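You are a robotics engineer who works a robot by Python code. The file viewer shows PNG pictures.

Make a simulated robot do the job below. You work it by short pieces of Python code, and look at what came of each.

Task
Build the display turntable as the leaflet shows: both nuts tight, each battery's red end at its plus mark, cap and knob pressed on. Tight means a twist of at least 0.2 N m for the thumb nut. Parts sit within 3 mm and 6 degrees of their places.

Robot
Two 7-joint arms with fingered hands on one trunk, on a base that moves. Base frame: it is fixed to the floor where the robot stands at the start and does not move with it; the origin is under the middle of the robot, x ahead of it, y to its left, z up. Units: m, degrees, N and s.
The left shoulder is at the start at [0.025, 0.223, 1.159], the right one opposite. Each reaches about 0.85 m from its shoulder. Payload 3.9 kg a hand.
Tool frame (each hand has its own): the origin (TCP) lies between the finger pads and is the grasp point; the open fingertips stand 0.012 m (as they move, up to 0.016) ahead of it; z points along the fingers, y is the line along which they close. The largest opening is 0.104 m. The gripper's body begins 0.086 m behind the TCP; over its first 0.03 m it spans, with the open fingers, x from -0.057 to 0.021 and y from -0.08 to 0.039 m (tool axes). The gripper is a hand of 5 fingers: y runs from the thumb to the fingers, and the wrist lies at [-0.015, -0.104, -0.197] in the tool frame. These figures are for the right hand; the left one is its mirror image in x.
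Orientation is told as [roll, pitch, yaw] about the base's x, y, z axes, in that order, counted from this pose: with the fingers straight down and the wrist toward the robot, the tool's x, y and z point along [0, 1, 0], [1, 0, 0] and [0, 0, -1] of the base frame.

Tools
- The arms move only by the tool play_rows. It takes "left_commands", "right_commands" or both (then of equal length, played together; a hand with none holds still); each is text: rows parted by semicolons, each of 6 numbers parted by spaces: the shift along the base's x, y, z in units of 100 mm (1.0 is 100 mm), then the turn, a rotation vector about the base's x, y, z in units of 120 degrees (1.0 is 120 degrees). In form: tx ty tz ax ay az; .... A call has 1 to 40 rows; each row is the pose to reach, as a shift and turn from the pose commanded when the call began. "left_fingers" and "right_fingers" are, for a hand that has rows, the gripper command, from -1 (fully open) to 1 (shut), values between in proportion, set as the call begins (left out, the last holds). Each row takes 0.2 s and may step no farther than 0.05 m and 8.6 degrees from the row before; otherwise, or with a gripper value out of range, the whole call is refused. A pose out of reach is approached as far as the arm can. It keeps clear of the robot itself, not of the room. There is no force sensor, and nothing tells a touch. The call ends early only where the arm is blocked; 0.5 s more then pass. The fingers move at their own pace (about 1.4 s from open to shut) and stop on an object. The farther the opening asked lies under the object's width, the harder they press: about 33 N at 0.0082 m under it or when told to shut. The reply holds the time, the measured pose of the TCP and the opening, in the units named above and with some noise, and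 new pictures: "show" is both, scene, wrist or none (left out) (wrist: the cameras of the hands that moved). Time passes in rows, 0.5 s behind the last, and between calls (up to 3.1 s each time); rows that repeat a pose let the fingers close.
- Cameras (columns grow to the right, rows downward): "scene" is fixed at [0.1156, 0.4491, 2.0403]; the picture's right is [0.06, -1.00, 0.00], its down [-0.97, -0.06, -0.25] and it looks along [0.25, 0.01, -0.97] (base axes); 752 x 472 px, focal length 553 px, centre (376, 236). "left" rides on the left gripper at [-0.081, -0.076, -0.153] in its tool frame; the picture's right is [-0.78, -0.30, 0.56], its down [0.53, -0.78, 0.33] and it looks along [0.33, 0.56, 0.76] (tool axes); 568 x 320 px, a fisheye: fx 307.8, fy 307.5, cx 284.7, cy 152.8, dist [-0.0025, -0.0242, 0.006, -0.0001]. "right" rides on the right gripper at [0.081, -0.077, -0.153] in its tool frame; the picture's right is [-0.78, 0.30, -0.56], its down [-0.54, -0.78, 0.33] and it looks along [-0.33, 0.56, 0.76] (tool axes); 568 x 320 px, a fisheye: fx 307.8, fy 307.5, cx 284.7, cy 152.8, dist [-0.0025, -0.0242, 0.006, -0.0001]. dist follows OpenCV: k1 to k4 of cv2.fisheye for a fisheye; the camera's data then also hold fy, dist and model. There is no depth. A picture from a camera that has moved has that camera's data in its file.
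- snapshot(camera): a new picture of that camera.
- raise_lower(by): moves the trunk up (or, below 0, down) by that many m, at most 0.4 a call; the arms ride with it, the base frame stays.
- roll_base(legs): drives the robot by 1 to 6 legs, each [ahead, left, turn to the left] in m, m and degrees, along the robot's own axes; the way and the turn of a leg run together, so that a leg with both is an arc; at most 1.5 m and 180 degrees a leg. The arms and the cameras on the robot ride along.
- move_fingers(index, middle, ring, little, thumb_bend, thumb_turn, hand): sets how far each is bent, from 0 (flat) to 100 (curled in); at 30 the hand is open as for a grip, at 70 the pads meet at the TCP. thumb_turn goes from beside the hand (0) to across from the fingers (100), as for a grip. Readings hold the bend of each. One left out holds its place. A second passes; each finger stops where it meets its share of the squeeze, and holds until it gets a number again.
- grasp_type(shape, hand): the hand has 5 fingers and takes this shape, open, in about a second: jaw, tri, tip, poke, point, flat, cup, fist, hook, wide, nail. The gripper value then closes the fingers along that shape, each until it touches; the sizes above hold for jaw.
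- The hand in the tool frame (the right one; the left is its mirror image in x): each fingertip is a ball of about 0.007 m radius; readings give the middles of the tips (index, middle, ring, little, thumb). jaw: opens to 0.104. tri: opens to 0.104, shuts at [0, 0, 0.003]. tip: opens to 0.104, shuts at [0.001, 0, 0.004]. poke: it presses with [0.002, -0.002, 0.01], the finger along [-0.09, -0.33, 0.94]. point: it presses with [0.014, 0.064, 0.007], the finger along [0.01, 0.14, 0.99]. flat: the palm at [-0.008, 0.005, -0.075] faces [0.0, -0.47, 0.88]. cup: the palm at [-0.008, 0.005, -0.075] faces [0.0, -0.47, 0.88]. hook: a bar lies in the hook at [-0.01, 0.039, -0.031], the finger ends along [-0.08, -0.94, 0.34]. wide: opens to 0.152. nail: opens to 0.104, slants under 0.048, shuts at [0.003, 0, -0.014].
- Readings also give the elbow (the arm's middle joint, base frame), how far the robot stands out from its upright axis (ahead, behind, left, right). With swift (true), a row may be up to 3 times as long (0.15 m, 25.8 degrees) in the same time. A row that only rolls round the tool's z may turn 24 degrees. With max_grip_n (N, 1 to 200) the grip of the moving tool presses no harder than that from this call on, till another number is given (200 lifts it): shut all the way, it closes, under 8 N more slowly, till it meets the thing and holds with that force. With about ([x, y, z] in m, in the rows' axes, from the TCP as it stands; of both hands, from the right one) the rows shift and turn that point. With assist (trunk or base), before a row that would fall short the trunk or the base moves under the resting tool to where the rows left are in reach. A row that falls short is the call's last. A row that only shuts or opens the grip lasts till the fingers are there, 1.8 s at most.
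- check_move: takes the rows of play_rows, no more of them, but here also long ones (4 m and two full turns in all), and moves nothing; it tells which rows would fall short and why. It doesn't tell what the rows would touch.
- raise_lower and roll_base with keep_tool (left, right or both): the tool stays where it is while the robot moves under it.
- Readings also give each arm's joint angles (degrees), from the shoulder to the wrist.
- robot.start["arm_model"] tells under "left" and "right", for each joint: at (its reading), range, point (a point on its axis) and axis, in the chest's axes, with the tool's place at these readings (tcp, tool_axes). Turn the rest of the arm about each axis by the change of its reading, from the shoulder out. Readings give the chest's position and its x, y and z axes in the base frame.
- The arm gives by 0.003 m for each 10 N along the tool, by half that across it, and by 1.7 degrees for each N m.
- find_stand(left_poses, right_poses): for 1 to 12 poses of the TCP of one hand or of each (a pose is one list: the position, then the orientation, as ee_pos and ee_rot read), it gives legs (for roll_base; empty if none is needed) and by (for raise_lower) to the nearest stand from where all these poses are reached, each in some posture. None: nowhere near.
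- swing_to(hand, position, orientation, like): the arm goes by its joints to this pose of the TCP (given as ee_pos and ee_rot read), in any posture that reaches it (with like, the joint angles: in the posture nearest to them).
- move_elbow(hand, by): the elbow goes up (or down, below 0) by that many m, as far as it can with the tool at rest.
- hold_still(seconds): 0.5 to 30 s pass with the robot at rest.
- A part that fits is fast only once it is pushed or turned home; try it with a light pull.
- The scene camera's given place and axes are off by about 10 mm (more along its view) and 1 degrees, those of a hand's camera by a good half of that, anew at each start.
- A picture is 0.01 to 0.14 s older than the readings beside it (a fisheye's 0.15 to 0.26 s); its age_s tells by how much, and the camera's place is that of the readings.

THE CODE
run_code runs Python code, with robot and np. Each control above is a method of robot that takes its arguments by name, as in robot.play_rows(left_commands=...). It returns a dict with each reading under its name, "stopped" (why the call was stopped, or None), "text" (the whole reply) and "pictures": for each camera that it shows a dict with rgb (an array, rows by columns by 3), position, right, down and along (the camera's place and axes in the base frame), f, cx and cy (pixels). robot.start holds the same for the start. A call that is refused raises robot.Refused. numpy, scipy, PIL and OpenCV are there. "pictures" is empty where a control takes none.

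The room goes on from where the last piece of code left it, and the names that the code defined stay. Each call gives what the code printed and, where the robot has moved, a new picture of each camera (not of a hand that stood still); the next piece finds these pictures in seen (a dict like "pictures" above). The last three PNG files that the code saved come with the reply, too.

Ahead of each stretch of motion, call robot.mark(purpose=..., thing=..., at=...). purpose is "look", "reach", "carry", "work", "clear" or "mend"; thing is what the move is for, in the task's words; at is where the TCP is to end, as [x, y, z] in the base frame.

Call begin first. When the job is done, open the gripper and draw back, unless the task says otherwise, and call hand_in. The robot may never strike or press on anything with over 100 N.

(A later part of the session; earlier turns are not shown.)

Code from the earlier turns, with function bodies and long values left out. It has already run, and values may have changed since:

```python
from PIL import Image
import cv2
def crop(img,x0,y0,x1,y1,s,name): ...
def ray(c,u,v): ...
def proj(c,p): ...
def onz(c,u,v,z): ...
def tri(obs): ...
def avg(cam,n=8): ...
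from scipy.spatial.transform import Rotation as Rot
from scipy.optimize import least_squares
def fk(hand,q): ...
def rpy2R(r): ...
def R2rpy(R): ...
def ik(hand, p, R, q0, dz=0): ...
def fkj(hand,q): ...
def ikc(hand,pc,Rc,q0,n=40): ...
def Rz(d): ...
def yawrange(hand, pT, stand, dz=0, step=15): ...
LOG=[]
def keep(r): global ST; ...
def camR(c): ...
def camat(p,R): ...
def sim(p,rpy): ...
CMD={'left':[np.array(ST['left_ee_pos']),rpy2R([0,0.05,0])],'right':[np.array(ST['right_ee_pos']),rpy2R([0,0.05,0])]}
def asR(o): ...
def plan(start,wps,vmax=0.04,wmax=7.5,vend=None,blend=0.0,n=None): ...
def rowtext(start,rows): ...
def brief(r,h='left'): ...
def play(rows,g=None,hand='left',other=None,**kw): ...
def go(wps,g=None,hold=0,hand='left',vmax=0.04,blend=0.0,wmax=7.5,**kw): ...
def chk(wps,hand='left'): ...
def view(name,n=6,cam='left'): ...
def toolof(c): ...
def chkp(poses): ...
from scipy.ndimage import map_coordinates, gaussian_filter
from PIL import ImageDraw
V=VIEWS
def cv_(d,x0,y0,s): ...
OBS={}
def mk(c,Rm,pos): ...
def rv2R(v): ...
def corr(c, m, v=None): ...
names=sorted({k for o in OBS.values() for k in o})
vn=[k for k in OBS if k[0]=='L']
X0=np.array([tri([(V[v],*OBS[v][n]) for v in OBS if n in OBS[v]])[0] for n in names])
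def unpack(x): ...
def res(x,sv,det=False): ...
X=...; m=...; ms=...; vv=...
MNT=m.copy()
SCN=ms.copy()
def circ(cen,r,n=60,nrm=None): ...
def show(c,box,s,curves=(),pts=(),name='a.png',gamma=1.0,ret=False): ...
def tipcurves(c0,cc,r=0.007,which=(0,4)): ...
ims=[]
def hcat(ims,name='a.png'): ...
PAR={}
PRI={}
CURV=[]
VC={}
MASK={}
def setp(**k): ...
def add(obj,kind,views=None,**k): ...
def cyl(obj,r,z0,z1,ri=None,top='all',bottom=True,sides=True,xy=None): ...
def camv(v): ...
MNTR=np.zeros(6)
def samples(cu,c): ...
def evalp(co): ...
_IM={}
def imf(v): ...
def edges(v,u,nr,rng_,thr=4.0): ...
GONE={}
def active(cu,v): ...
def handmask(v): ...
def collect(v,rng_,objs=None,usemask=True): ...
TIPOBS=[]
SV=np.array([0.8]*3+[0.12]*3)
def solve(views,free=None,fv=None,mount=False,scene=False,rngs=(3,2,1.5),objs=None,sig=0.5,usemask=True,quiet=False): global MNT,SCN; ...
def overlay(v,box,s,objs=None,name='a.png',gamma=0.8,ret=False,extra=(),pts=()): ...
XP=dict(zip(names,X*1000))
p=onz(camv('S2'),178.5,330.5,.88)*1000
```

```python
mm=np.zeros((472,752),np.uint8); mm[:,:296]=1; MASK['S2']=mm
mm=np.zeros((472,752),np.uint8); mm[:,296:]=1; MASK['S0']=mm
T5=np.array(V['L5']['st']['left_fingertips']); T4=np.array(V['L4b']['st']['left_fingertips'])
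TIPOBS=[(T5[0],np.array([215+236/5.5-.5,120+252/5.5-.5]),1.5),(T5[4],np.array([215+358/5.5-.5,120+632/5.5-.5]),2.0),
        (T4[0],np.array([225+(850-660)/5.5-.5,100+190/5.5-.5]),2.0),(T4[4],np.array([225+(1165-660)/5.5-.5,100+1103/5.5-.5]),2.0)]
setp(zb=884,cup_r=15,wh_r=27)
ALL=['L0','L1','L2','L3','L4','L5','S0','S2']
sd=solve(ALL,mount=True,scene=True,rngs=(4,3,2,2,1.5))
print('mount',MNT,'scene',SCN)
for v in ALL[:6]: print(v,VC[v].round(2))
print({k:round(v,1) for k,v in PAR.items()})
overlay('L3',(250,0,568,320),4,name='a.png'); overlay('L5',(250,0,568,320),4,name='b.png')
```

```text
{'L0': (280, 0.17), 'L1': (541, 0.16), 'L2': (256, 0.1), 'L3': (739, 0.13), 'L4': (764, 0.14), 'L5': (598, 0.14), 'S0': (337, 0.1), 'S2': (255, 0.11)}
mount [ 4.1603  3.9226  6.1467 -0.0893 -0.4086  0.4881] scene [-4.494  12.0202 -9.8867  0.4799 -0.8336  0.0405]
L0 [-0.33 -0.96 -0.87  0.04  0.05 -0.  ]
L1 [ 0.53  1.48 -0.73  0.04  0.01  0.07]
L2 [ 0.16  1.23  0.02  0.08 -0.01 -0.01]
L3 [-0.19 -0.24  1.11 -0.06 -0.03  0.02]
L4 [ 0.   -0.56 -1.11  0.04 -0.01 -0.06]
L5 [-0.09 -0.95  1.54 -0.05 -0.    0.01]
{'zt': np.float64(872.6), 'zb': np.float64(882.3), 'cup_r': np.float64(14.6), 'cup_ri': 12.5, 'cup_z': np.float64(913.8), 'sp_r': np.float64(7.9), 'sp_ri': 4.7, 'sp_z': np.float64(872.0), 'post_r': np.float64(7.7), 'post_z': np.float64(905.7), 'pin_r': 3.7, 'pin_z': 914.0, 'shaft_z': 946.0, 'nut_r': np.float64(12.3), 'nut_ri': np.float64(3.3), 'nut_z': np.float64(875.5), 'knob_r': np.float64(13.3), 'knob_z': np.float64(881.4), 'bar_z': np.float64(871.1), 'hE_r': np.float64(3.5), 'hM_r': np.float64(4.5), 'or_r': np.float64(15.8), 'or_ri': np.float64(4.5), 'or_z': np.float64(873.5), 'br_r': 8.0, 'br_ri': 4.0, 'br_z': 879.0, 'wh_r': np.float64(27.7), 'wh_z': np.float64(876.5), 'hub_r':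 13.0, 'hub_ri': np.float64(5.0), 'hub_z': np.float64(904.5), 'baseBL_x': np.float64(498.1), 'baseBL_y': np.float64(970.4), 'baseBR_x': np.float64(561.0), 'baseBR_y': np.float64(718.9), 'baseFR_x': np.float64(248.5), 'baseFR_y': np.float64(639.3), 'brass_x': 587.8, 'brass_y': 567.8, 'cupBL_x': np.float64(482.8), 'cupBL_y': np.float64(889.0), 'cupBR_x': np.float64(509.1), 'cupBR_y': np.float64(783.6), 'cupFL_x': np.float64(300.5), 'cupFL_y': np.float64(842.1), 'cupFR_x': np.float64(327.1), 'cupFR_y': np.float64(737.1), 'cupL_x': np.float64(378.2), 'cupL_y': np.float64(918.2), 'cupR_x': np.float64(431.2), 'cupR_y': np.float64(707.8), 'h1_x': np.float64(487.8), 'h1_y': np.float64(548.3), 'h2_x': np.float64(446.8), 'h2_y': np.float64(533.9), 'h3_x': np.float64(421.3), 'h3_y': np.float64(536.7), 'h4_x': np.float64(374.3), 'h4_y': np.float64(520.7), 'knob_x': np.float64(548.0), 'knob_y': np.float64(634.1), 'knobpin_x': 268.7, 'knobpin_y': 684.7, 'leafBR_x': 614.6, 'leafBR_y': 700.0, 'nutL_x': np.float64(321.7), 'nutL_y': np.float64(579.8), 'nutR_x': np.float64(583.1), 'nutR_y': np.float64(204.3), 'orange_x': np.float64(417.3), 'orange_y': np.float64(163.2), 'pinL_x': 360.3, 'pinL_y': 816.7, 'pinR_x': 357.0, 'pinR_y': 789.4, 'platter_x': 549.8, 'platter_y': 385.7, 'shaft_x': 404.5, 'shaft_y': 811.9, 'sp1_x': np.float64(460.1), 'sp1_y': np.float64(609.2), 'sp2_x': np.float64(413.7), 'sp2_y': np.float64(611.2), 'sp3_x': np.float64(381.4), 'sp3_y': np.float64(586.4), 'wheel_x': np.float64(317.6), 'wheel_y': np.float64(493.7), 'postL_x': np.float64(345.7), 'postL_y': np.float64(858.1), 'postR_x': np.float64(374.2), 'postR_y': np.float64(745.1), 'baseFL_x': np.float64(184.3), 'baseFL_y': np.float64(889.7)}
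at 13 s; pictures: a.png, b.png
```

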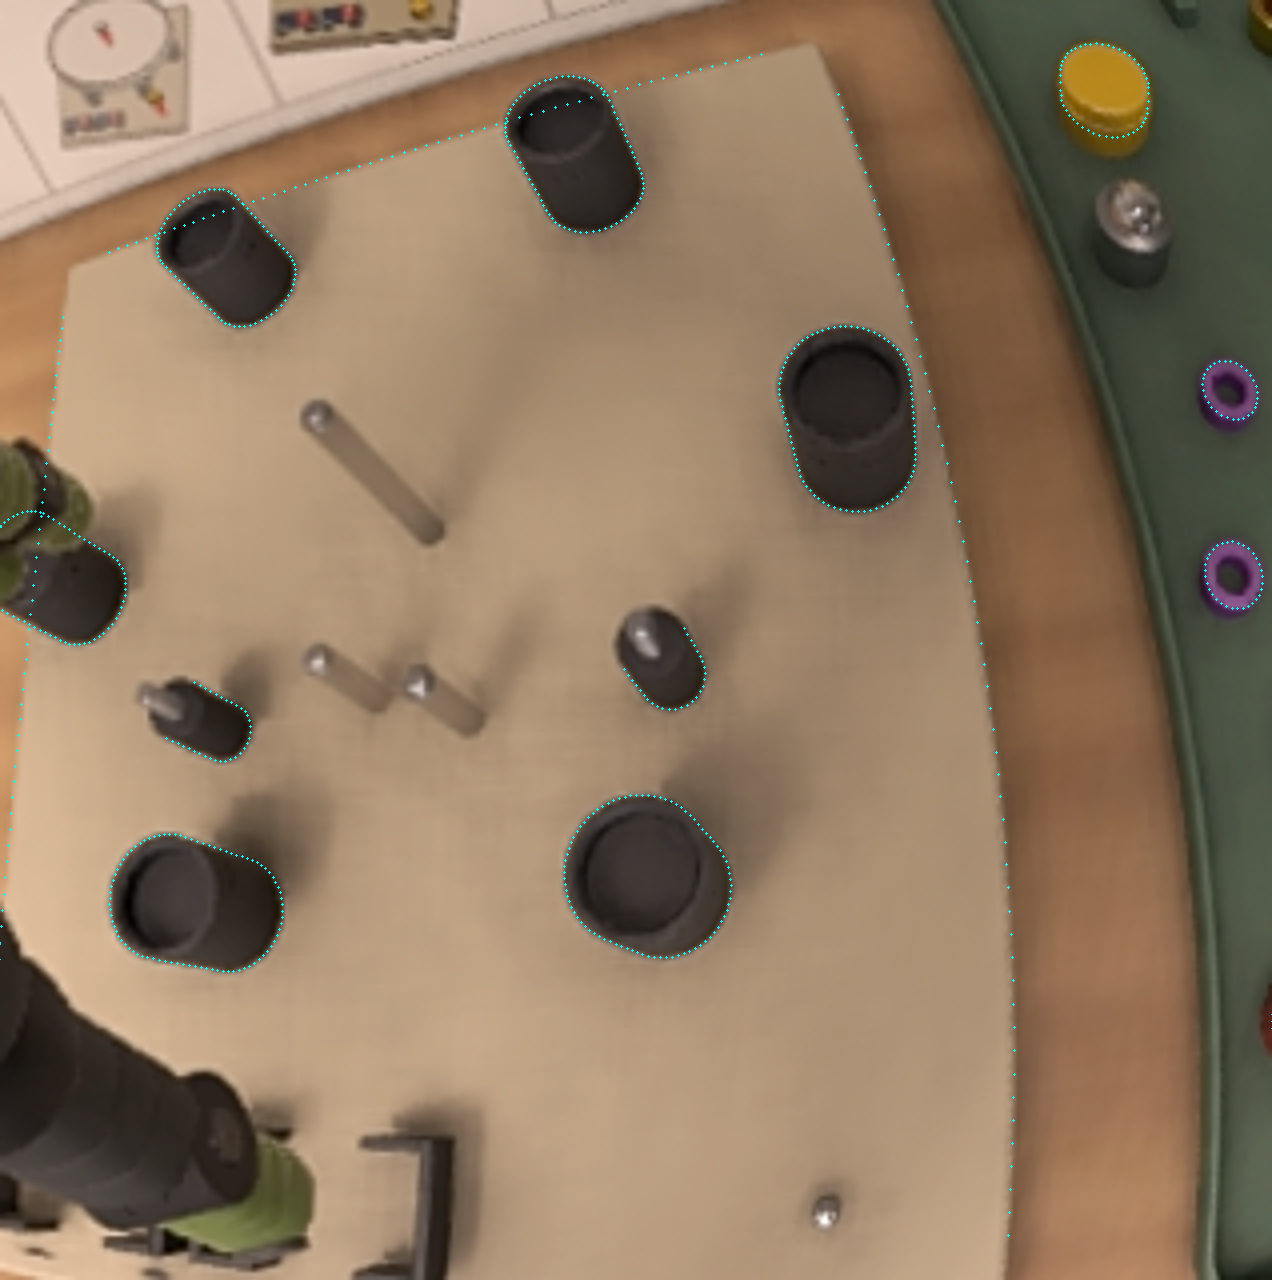

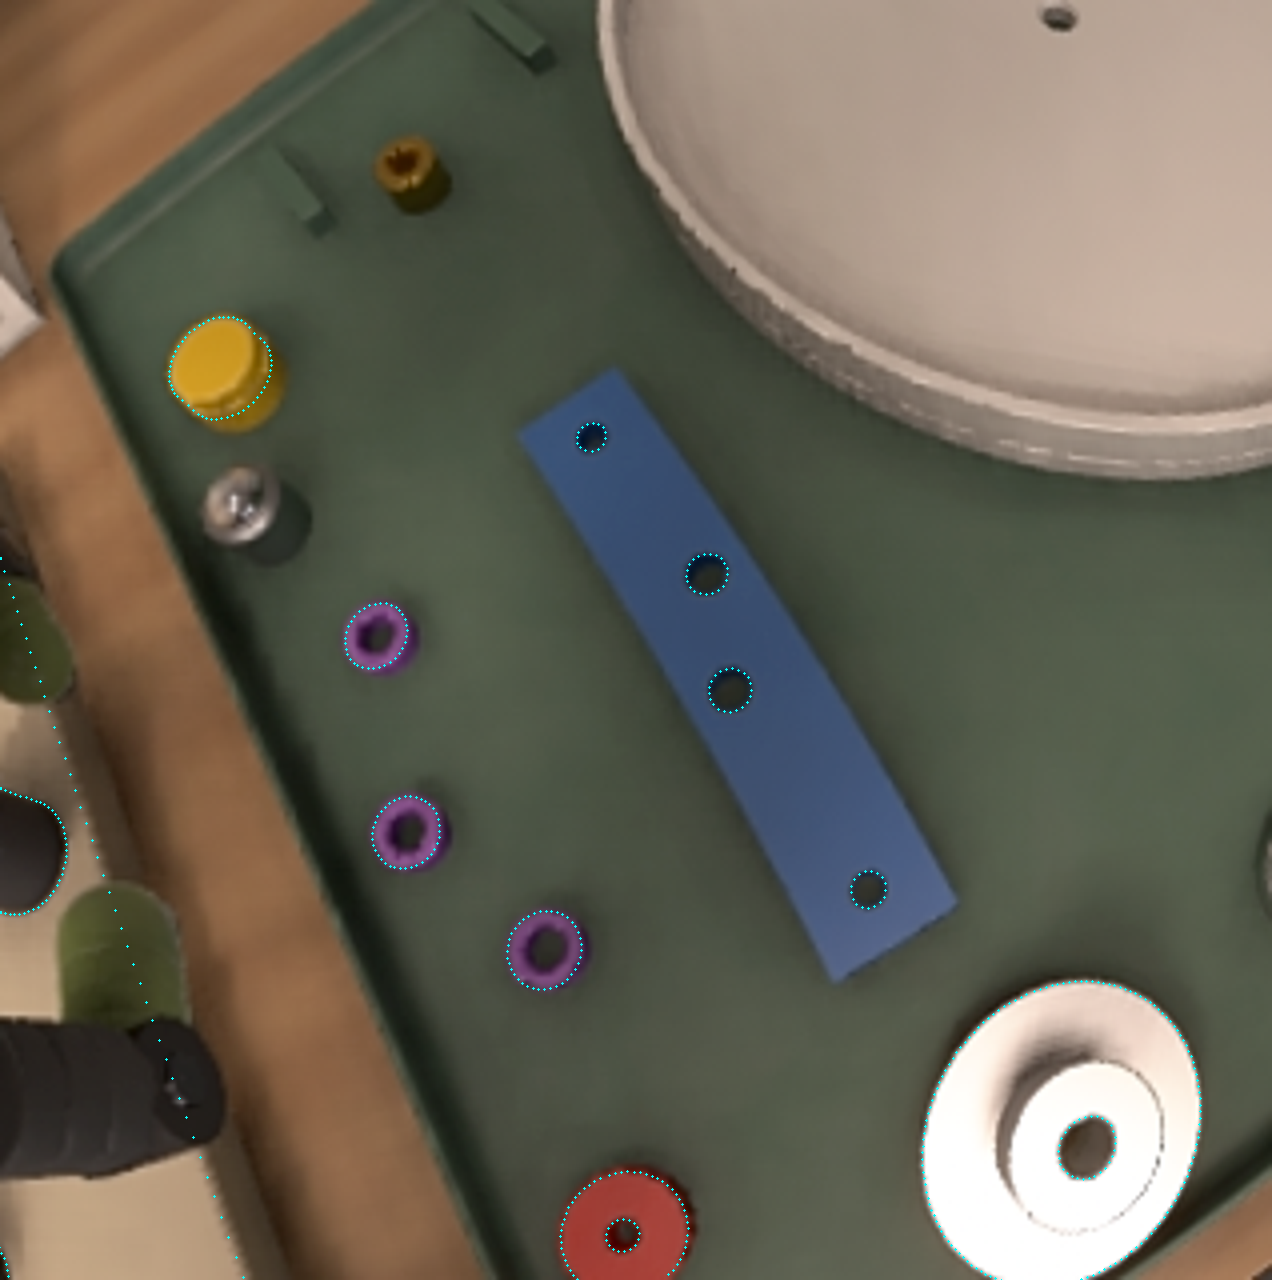

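```python
_IMC={}
def imc(v):
    if v not in _IMC or _IMC[v][0] is not V[v]['rgb']:
        im=gaussian_filter(V[v]['rgb'].astype(float),(0.5,0.5,0)); _IMC[v]=(V[v]['rgb'],400*im/(im.sum(2,keepdims=True)+25))
    return _IMC[v][1]
_imf=imf; _CH=[None]
def imf(v): return imc(v) if _CH[0]=='hue' else _imf(v)
_samples=samples
def samples(cu,c):
    _CH[0]=cu.get('ch'); return _samples(cu,c)
CURV[:]=[c for c in CURV if c['obj'] not in ('sp1','sp2','sp3','nutL','nutR','knob','orange','wheel')]
def part(n,r,z1,ri=None,bot=True):
    x,y=n+'_x',n+'_y'
    add(n,'circle',x=x,y=y,z=z1,r=r,part='far'); add(n,'circle',x=x,y=y,z=z1,r=r,part='near',sr=0.6,w=0.4)
    if ri: add(n,'circle',x=x,y=y,z=z1,r=ri,part='all',sr=0.6)
    if bot: add(n,'circle',x=x,y=y,z='zt',r=r,part='near',ch='hue',w=0.5,views=['L3','L4','L5']+['L%d'%i for i in range(6,400)])
for n in ['sp1','sp2','sp3']: part(n,'sp_r','sp_z','sp_ri')
for n in ['nutL','nutR']: part(n,'nut_r','nut_z','nut_ri')
part('knob','knob_r','knob_z'); part('orange','or_r','or_z','or_ri'); part('brass','br_r','br_z',None)
add('wheel','circle',x='wheel_x',y='wheel_y',z='wh_z',r='wh_r',part='far'); add('wheel','circle',x='wheel_x',y='wheel_y',z='hub_z',r='hub_ri',part='all')
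setp(zt=865.5,br_z=877)
for n,px,zz in [('shaft',(317,416),'shaft_z'),('pinL',(318,660),'pin_z'),('pinR',(418,681),'pin_z')]:
    p,e=tri([(camv(v),*OBS[v][n]) for v in ('L3','L4','S2')]); print(n,p,e)
    setp(**{n+'_x':p[0]*1000,n+'_y':p[1]*1000,zz:p[2]*1000-1})
    add(n,'sides',x=n+'_x',y=n+'_y',r='pin_r',z0='zb',z1=zz,thr=2.0,views=['L%d'%i for i in range(1,400)]); add(n,'dome',x=n+'_x',y=n+'_y',r='pin_r',z=zz,thr=2.,views=['L%d'%i for i in range(1,400)])
    add(n,'circle',x=n+'_x',y=n+'_y',z='zb',r='pin_r',part='near',thr=2.,views=['L%d'%i for i in range(1,400)])
sd=solve(ALL,mount=True,scene=True,rngs=(2.5,2,1.5,1.5))
print('mount',MNT,'scene',SCN)
for v in ALL[:6]: print(v,VC[v].round(2))
def pp(keys=None): print(' '.join('%s=%.1f'%(k,v) for k,v in PAR.items() if keys is None or any(k.startswith(q) for q in keys)))
pp()
hcat([overlay('L3',(275,85,435,200),5,ret=True),overlay('L5',(280,20,420,260),4,ret=True)])
hcat([show(V['L3'],(275,85,435,200),8,ret=True)],'b.png')
```

```text
shaft [0.4034 0.8114 0.9491] [array([-0.3,  0.1]), array([0.2, 0.2]), array([-0. , -0.1])]
pinL [0.3593 0.8164 0.9166] [array([-0.2,  0.4]), array([0.2, 0.3]), array([-0.1, -0.3])]
pinR [0.3564 0.7897 0.9201] [array([-0.4,  0.6]), array([ 0.3, -0.4]), array([ 0. , -0.1])]
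{'L0': (261, 0.16), 'L1': (603, 0.16), 'L2': (271, 0.1), 'L3': (990, 0.11), 'L4': (1015, 0.12), 'L5': (841, 0.15), 'S0': (337, 0.1), 'S2': (270, 0.11)}
mount [ 4.1167  3.9685  6.0738 -0.0843 -0.3715  0.5102] scene [-1.3498 11.2609 -9.6745  0.433  -0.9703  0.0673]
L0 [-0.32 -0.52 -0.73  0.02  0.09 -0.03]
L1 [ 0.48  1.25 -0.45  0.03  0.02  0.1 ]
L2 [ 0.38  1.28 -0.09  0.1   0.03 -0.03]
L3 [-0.31 -0.2   0.86 -0.04 -0.07  0.02]
L4 [-0.03 -0.53 -1.08  0.05 -0.   -0.05]
L5 [-0.15 -1.29  1.47 -0.05 -0.01  0.02]
zt=864.8 zb=881.8 cup_r=14.6 cup_ri=12.5 cup_z=913.3 sp_r=7.9 sp_ri=4.6 sp_z=870.9 post_r=7.7 post_z=905.8 pin_r=3.9 pin_z=913.6 shaft_z=944.9 nut_r=12.6 nut_ri=3.3 nut_z=874.8 knob_r=13.2 knob_z=881.5 bar_z=871.8 hE_r=3.5 hM_r=4.5 or_r=15.9 or_ri=4.5 or_z=873.4 br_r=8.6 br_ri=4.0 br_z=876.1 wh_r=27.8 wh_z=876.3 hub_r=13.0 hub_ri=5.0 hub_z=904.6 baseBL_x=498.3 baseBL_y=970.6 baseBR_x=561.1 baseBR_y=718.8 baseFR_x=249.0 baseFR_y=639.4 brass_x=586.2 brass_y=568.0 cupBL_x=483.0 cupBL_y=889.1 cupBR_x=509.3 cupBR_y=783.5 cupFL_x=300.4 cupFL_y=842.2 cupFR_x=327.0 cupFR_y=737.1 cupL_x=378.3 cupL_y=918.4 cupR_x=431.3 cupR_y=707.7 h1_x=487.2 h1_y=547.8 h2_x=446.3 h2_y=533.4 h3_x=420.9 h3_y=536.2 h4_x=374.0 h4_y=520.3 knob_x=547.9 knob_y=633.8 knobpin_x=268.7 knobpin_y=684.7 leafBR_x=614.6 leafBR_y=700.0 nutL_x=321.5 nutL_y=579.4 nutR_x=582.4 nutR_y=204.3 orange_x=416.8 orange_y=163.3 pinL_x=360.2 pinL_y=817.2 pinR_x=357.9 pinR_y=791.9 platter_x=549.8 platter_y=385.7 shaft_x=404.8 shaft_y=813.1 sp1_x=460.7 sp1_y=609.0 sp2_x=414.0 sp2_y=611.0 sp3_x=381.4 sp3_y=586.1 wheel_x=317.4 wheel_y=493.4 postL_x=345.7 postL_y=858.2 postR_x=374.2 postR_y=745.0 baseFL_x=184.3 baseFL_y=890.0
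at 13 s; pictures: a.png, b.png
```

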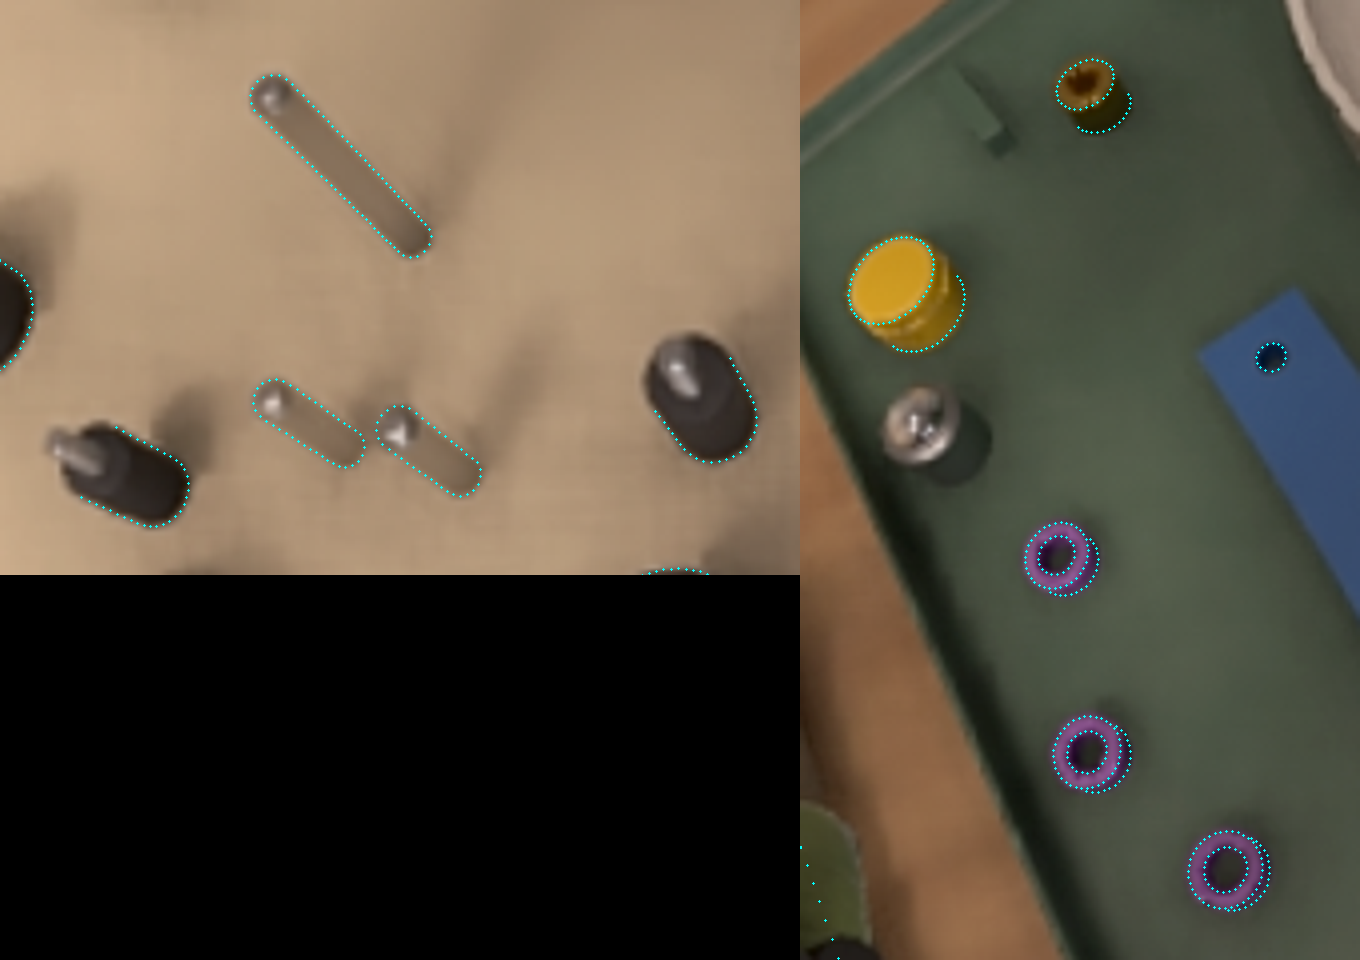

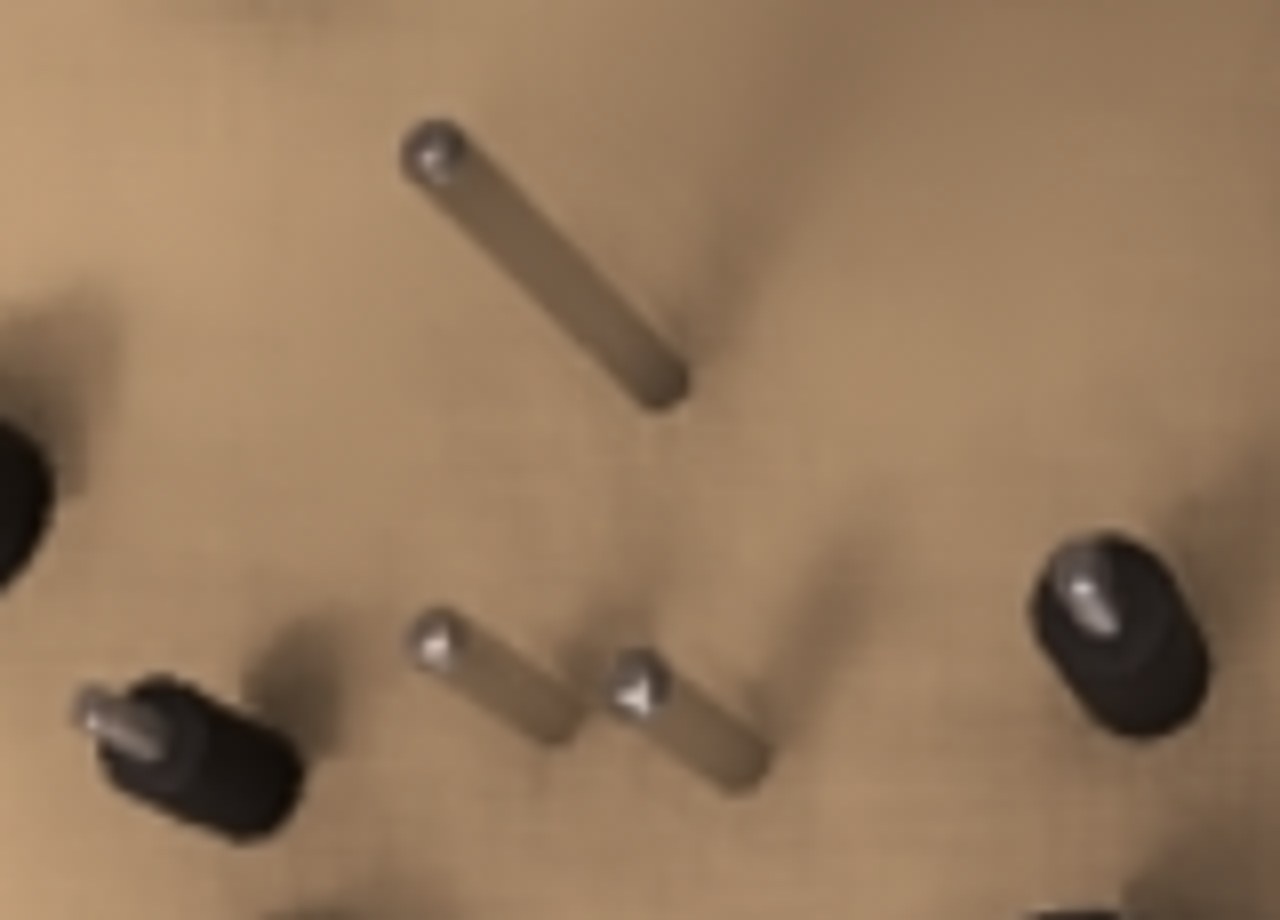

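```python
def ctool(): return corr(camat([0,0,0],np.eye(3)),MNT)
def onx(u,v,x):
    c=ctool(); d=ray(c,u,v); return c['position']+d*(x-c['position'][0])/d[0]
c=ctool(); T5=np.array(V['L5']['st']['left_fingertips'])
grid=[]
for nm,px,x in [('thumb DIP hub',(492,920),-.011),('index DIP hub',(272,515),-.009),('index nail',(400,578),-.002),('thumb nail',(490,790),-.003),('mid hub',(310,645),.002),('thumb knuckle low',(532,935),-.008)]:
    print(nm,(onx(150+px[0]/3.4-.5,px[1]/3.4-.5,x)*1000).round(1))
cc=dict(c); cc['rgb']=V['L5']['rgb']
show(cc,(150,70,330,310),5.5,[circ(t,.007,30,t-c['position']) for t in T5],gamma=0.5,name='a.png')
c5=camv('L5')
for px in [(385,232),(560,640),(760,1080)]:
    print([onz(c5,150+px[0]/3.4-.5,px[1]/3.4-.5,z).round(4) for z in (.875,)])
print(tri([(camv('L5'),150+387/3.4-.5,228/3.4-.5),(camv('L4'),250+930/4-.5,85/4-.5),(camv('L1'),740/2.5-.5,277/2.5-.5)]))
print('ballL',tri([(camv('L5'),150+546/3.4-.5,430/3.4-.5),(camv('L4'),250+1100/4-.5,374/4-.5),(camv('L3'),250+1133/4-.5,215/4-.5)]))
print(tri([(camv('L4'),250+1140/4-.5,1247/4-.5),(camv('L1'),1100/2.5-.5,664/2.5-.5)]))
```

```text
thumb DIP hub [-11.  -46.4 -27.2]
index DIP hub [ -9.   14.7 -47.5]
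index nail [-2.  23.3 -4.7]
thumb nail [ -3.  -19.3  -0.7]
mid hub [  2.    3.6 -31.3]
thumb knuckle low [ -8.  -47.3 -12.7]
[array([0.6174, 0.6862, 0.875 ])]
[array([0.4409, 0.6414, 0.875 ])]
[array([0.3189, 0.6061, 0.875 ])]
(array([0.6195, 0.6847, 0.8752]), [array([ 0.1, -0.6]), array([0.2, 0.9]), array([-0.5, -0.1])])
ballL (array([0.5023, 0.6328, 0.8804]), [array([-0.2, -0.4]), array([ 0.1, -0.1]), array([-0. ,  0.5])])
(array([0.2633, 0.5893, 0.878 ]), [array([ 1. , -1.4]), array([0. , 1.3])])
at 13 s; pictures: a.png
```

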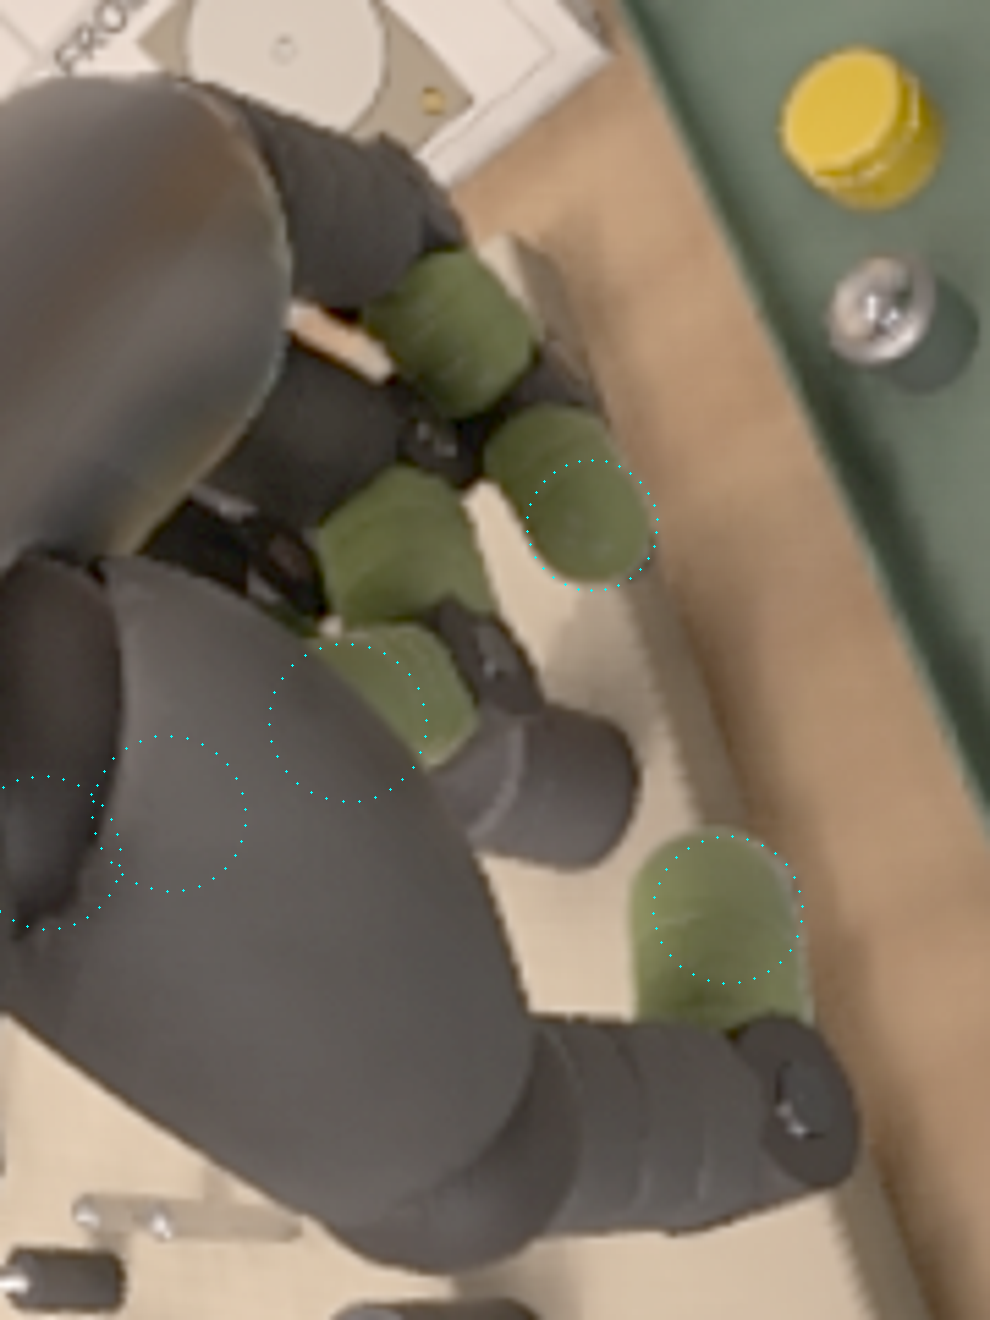

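```python
for n,px in zip(['bc1','bc2','bc3','bc4'],[(617,366),(517,434),(836,983),(958,903)]):
    p=onz(camv('L5'),250+px[0]/4-.5,px[1]/4-.5,.8715)*1000; setp(**{n+'_x':p[0],n+'_y':p[1]})
_samples2=samples
def samples(cu,c):
    if cu['kind']=='edge':
        a,b=cu['a'],cu['b']; A=np.array([PAR[a+'_x'],PAR[a+'_y']]);B=np.array([PAR[b+'_x'],PAR[b+'_y']]); d=B-A; nout=np.array([d[1],-d[0]])
        z=cu['z0'] if (c['position'][:2]*1000-A)@nout>0 else cu['z1']
        return _samples2(dict(kind='line',a=(a+'_x',a+'_y',z),b=(b+'_x',b+'_y',z),ch=cu.get('ch')),c)
    return _samples2(cu,c)
for a_,b_ in [('bc1','bc2'),('bc2','bc3'),('bc3','bc4'),('bc4','bc1')]: add('bar','edge',a=a_,b=b_,z0='zt',z1='bar_z',ch='hue')
sd=solve(ALL,mount=True,scene=True,rngs=(2,1.5,1.5)); pp(['bc','zt','bar','sp'])
def truepose(v):
    p,R=toolof(V[v]); vc=VC.get(v,np.zeros(6)); return p+vc[:3]/1000, rv2R(np.radians(vc[3:]))@R
NV=[6]
def reg(objs=None,n=8,rngs=(4,2.5,1.5),init=None):
    v='L%d'%NV[0]; NV[0]+=1; view(v,n)
    if init is not None: VC[v]=np.array(init,float)
    solve([v],free=[],rngs=rngs,objs=objs)
    p,R=truepose(v); print(v,'VC',VC[v].round(2),'true',(p*1000).round(1),R2rpy(R).round(2),'true-CMD',((p-CMD['left'][0])*1000).round(1))
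    return v
def XY(n): return np.array([PAR[n+'_x'],PAR[n+'_y']])/1000
def tcpfor(pt,off,ori): return np.array(pt,float)-asR(ori)@np.array(off,float)
NAIL=np.array([-0.0025,0,-0.007])
tgt=tcpfor([*XY('sp3'),PAR['zt']/1000+0.013],NAIL,14); print(tgt)
robot.mark(purpose="reach",thing="first purple spacer",at=tgt.round(3).tolist())
r=go([(tgt+[0,0,0.03],14),(tgt,14,0.02)],g=0.48); print(r['left_fingertips'])
v=reg(); overlay(v,(200,60,480,320),4.5)
```

```text
{'L0': (330, 0.13), 'L1': (676, 0.16), 'L2': (271, 0.1), 'L3': (988, 0.11), 'L4': (1016, 0.12), 'L5': (975, 0.13), 'S0': (337, 0.1), 'S2': (320, 0.12)}
zt=865.2 sp_r=7.9 sp_ri=4.6 sp_z=871.3 bar_z=871.5 sp1_x=460.5 sp1_y=609.2 sp2_x=413.8 sp2_y=611.2 sp3_x=381.3 sp3_y=586.3 bc1_x=503.1 bc1_y=536.6 bc2_x=496.3 bc2_y=565.1 bc3_x=358.5 bc3_y=531.8 bc4_x=365.4 bc4_y=503.3
[0.3807 0.5887 0.8712]
t 14.8 left pos [0.3798, 0.5861, 0.8713] rot [0.0, 0.2, 14.0] err mm [-0.9 -2.6  0.1] deg [-0.   0.2  0. ] w 0.0269 | stopped: None
   q [-3.1, 41.0, -3.0, 120.4, 21.6, -77.4, 35.5] elbow [0.0037, 0.6747, 0.993] chest [-0.0439, 0.2382, 1.2418] bend [71.0, 93.0, 95.0, 96.0, 50.0, 100.0]
[[-0.0021, 0.0207, -0.0138], [0.0088, -0.0039, -0.047], [0.0251, -0.0069, -0.0553], [0.0372, -0.0077, -0.0625], [-0.0015, -0.0206, -0.0154]]
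{'L6': (693, 0.3)}
L6 VC [-0.78  0.38  4.07  0.06 -0.03 -0.01] true [380.6 587.  875. ] [ 0.11  0.19 14.  ] true-CMD [-0.1 -1.7  3.8]
at 15 s; pictures: scene, left, a.png
```

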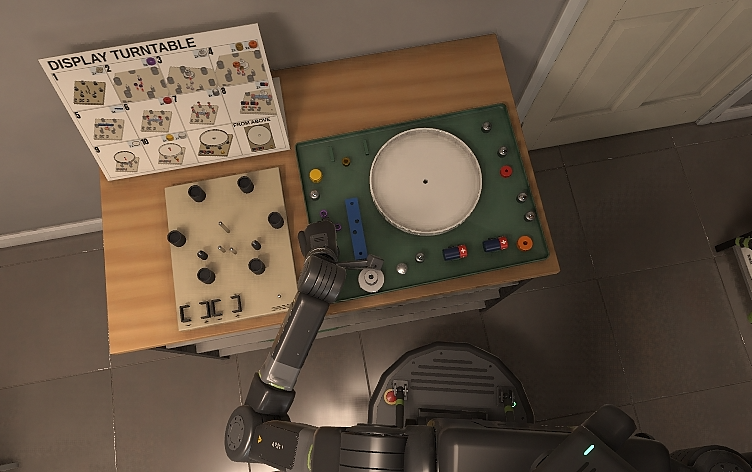

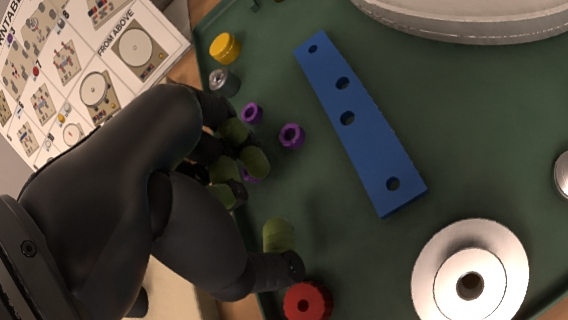

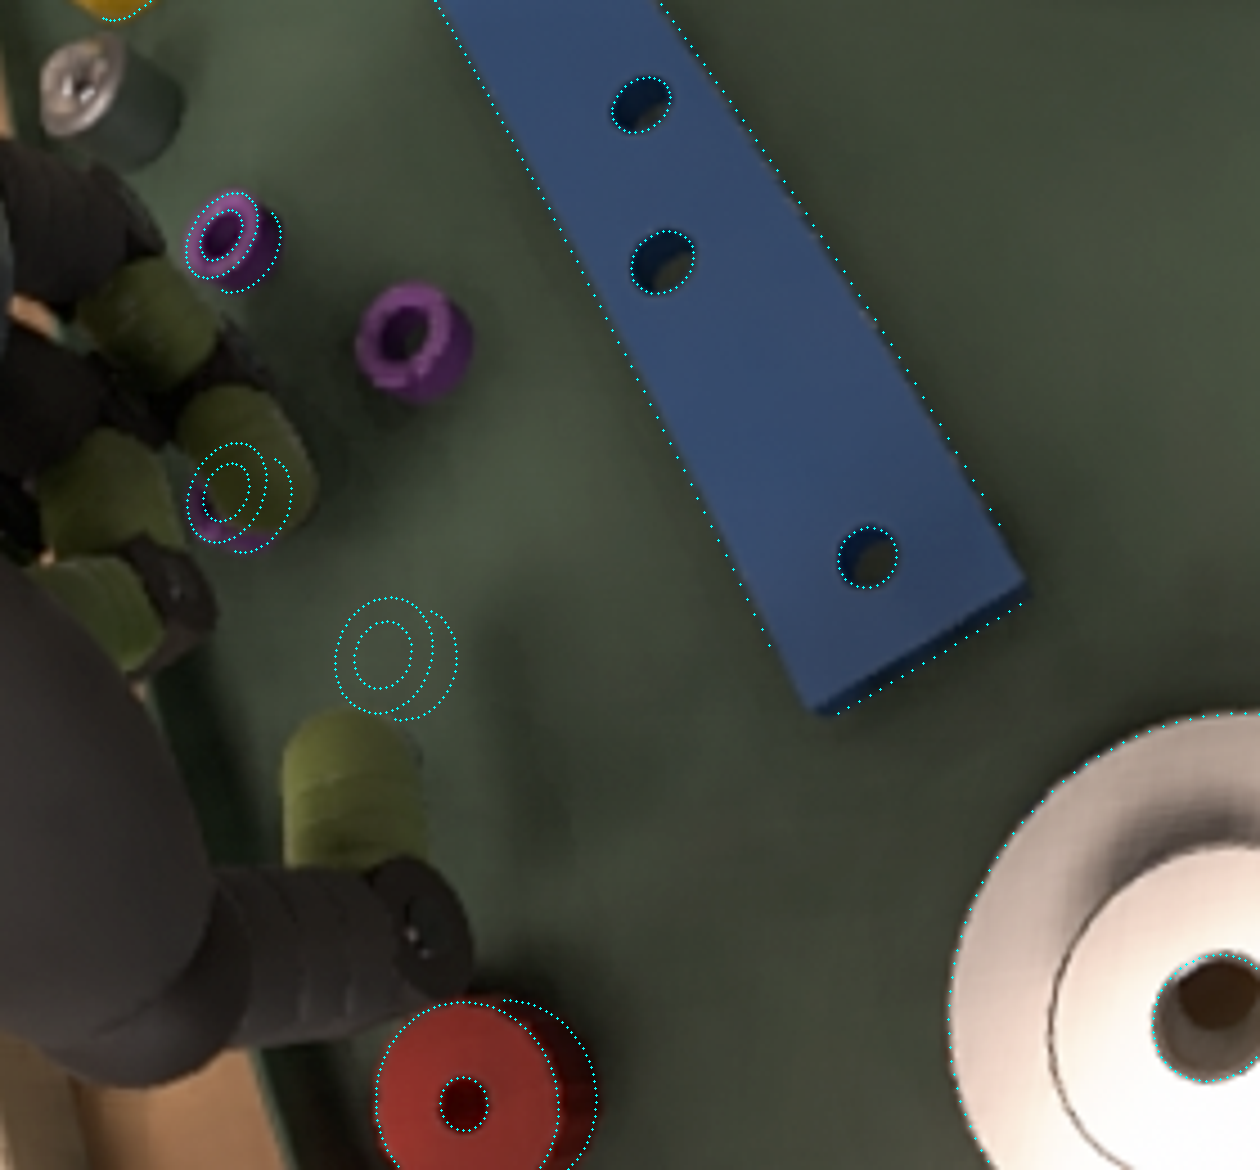

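```python
print(ST['text'])
c6=camv('L6'); print(onz(c6,200+403/4.5-.5,60+333/4.5-.5,.8713))
V['S3']=avg('scene',8)
c=ctool(); T6=np.array(V['L6']['st']['left_fingertips']); cc=dict(c); cc['rgb']=V['L6']['rgb']
c5_=dict(c); c5_['rgb']=V['L5']['rgb']
hcat([show(cc,(200,110,340,320),5,[circ(t,.007,30,t-c['position']) for t in T6],gamma=0.5,ret=True),show(c5_,(200,110,340,320),5,[circ(t,.007,30,t-c['position']) for t in T5],gamma=0.5,ret=True)],'a.png')
hcat([show(V['S3'],(290,190,400,310),6,ret=True),show(V['S2'],(290,190,400,310),6,ret=True)],'b.png')
```

```text
time_s: 14.8
left_ee_pos: [0.3798, 0.5861, 0.8713]
left_ee_rot: [0.0, 0.2, 14.0]
left_gripper_width: 0.0269
left_shape: nail
left_bend: [71.0, 93.0, 95.0, 96.0, 50.0, 100.0]
left_fingertips: [[-0.0021, 0.0207, -0.0138], [0.0088, -0.0039, -0.047], [0.0251, -0.0069, -0.0553], [0.0372, -0.0077, -0.0625], [-0.0015, -0.0206, -0.0154]]
left_joint angles: [-3.1, 41.0, -3.0, 120.4, 21.6, -77.4, 35.5]
left_elbow: [0.0037, 0.6747, 0.993]
right_ee_pos: [0.2902, -0.0924, 1.2112]
right_ee_rot: [0.0, -0.3, 0.1]
right_gripper_width: 0.1034
right_shape: jaw
right_bend: [30.0, 30.0, 30.0, 30.0, 30.0, 97.0]
right_fingertips: [[0.0062, 0.0584, 0.0029], [-0.0112, 0.0587, 0.0041], [-0.0278, 0.0595, -0.0002], [-0.0429, 0.0566, -0.0191], [0.0005, -0.0591, 0.0023]]
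right_joint angles: [79.9, 87.5, -37.2, 134.9, -87.6, 95.0, -133.5]
right_elbow: [0.0248, -0.3122, 1.2526]
left joints allow a turn about the tool's z of: [220.0, -100.0]
trunk travel left (down, up): [-0.355, 0.036]
robot x, y, heading: [-0.0165, 0.2379, -0.2]
stands out: [0.46, 0.331, 0.514, 0.619]
chest position: [-0.0439, 0.2382, 1.2418]
chest axes: [[1.0, 0.0013, -0.005], [-0.0013, 1.0, 0.0003], [0.005, -0.0003, 1.0]]
[0.4273 0.5768 0.8713]
at 15 s; pictures: a.png, b.png
```

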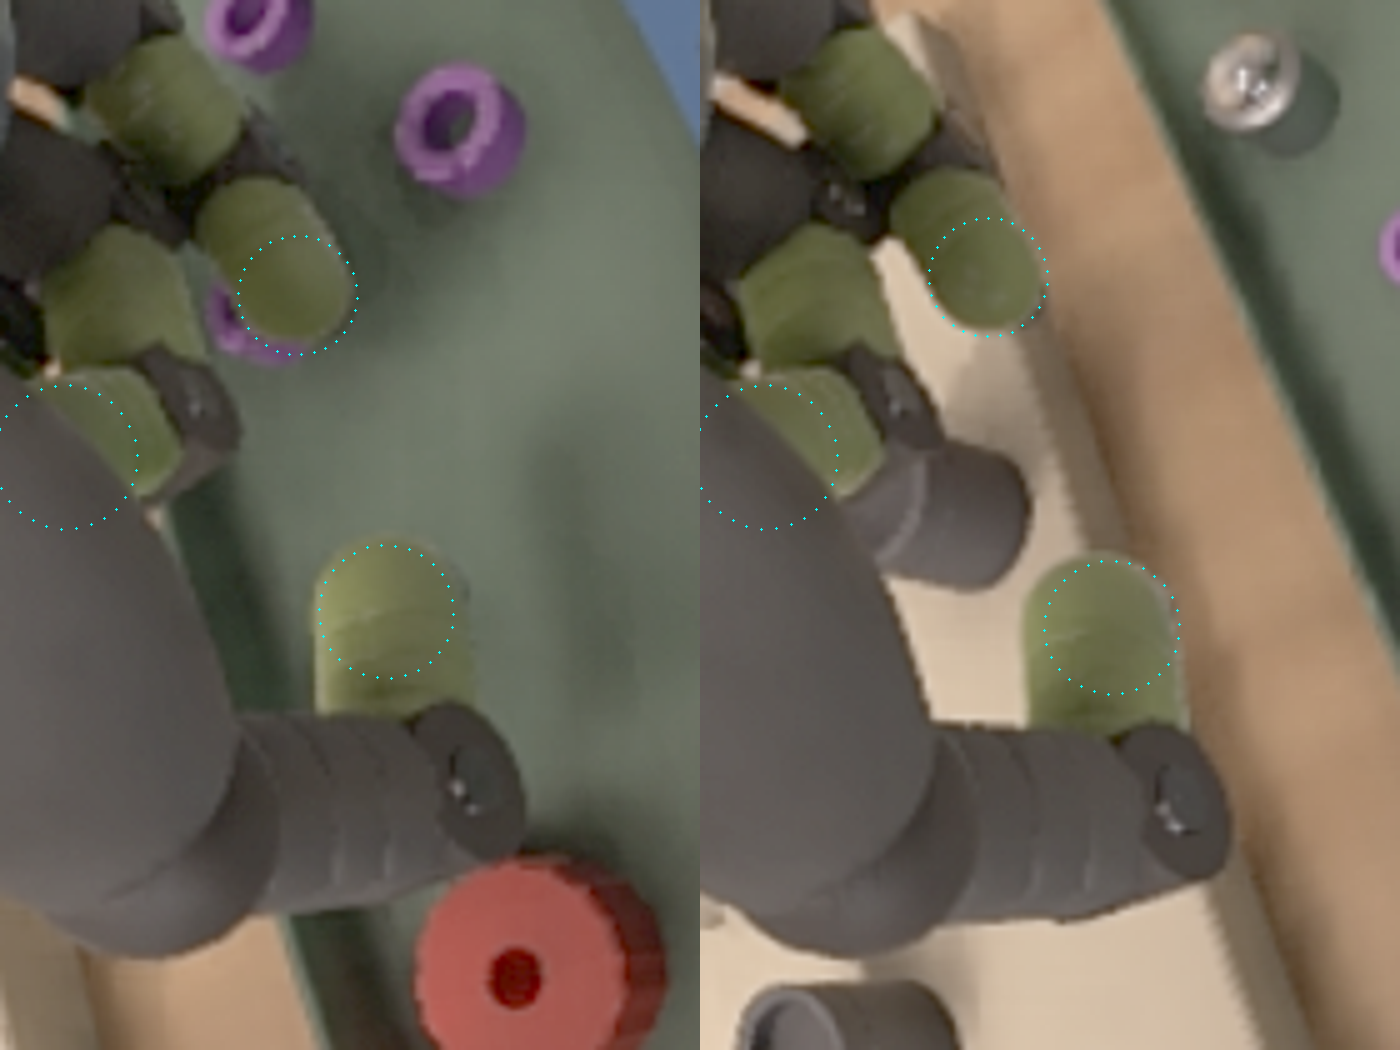

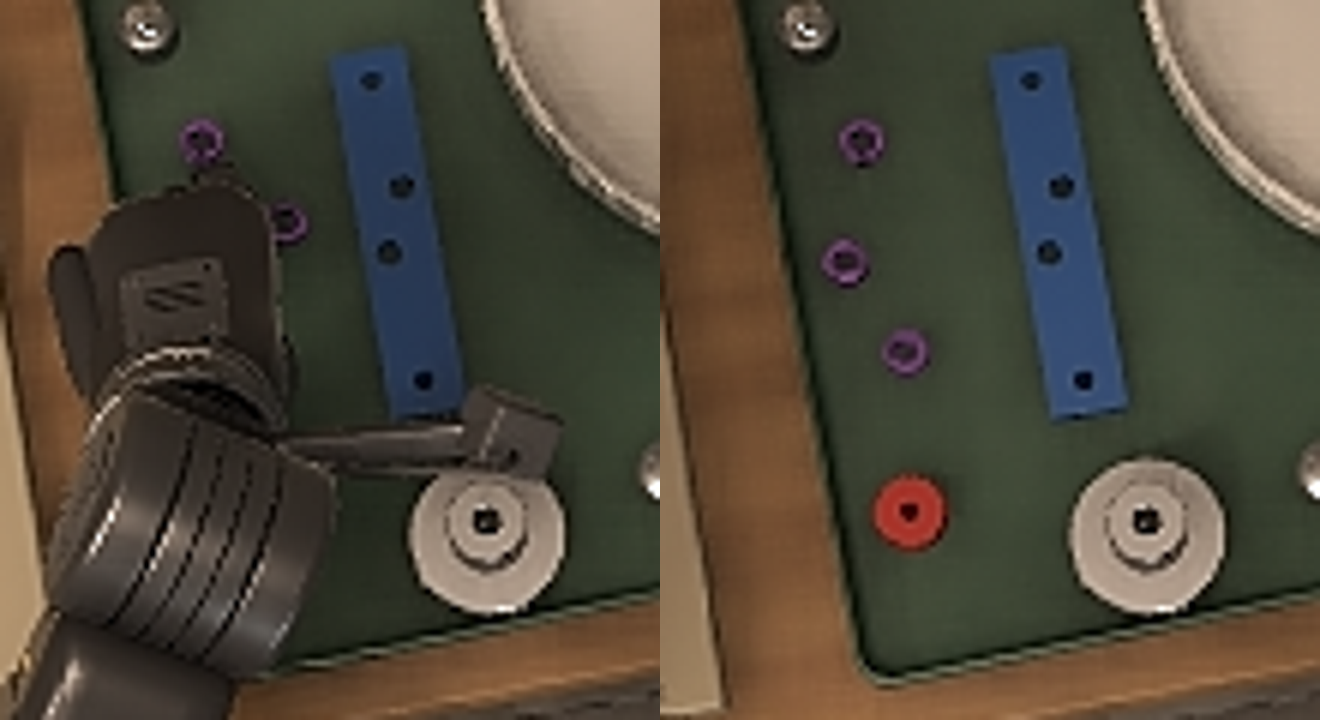

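```python
st=[np.array([0.40,0.62,0.97]),rpy2R([0,0,14])]
rows=plan(st,[(tgt+[0,0,0.03],14),(tgt,14,0.02)]); print(rowtext(st,rows))
GONE['sp3']=list(V).index('L6')
v=reg(); print(V[v]['position'],V['L6']['position'],V[v]['age_s'])
print(np.abs(V[v]['rgb'].astype(float)-V['L6']['rgb']).mean())
overlay(v,(200,60,480,320),4.5)
print([ (l['time_s']) for l in LOG])
```

```text
-0.03440 -0.05580 -0.12260 0.00000 0.00000 -0.00000; -0.12143 -0.19698 -0.43343 0.00000 0.00000 -0.00000; -0.18339 -0.29749 -0.72706 0.00000 0.00000 -0.00000; -0.19305 -0.31316 -0.91849 0.00000 0.00000 -0.00000; -0.19305 -0.31316 -0.98800 0.00000 0.00000 0.00000
{'L7': (693, 0.31)}
L7 VC [-0.78  0.37  4.07  0.06 -0.03 -0.01] true [380.6 587.  875. ] [ 0.11  0.19 14.  ] true-CMD [-0.1 -1.7  3.8]
[0.3276 0.4895 1.0241] [0.3276 0.4895 1.0241] 0.194
1.4485328638497652
[2.6, 5.9, 8.2, 9.8, 10.7, 13.4, 14.8]
at 15 s; pictures: a.png
```

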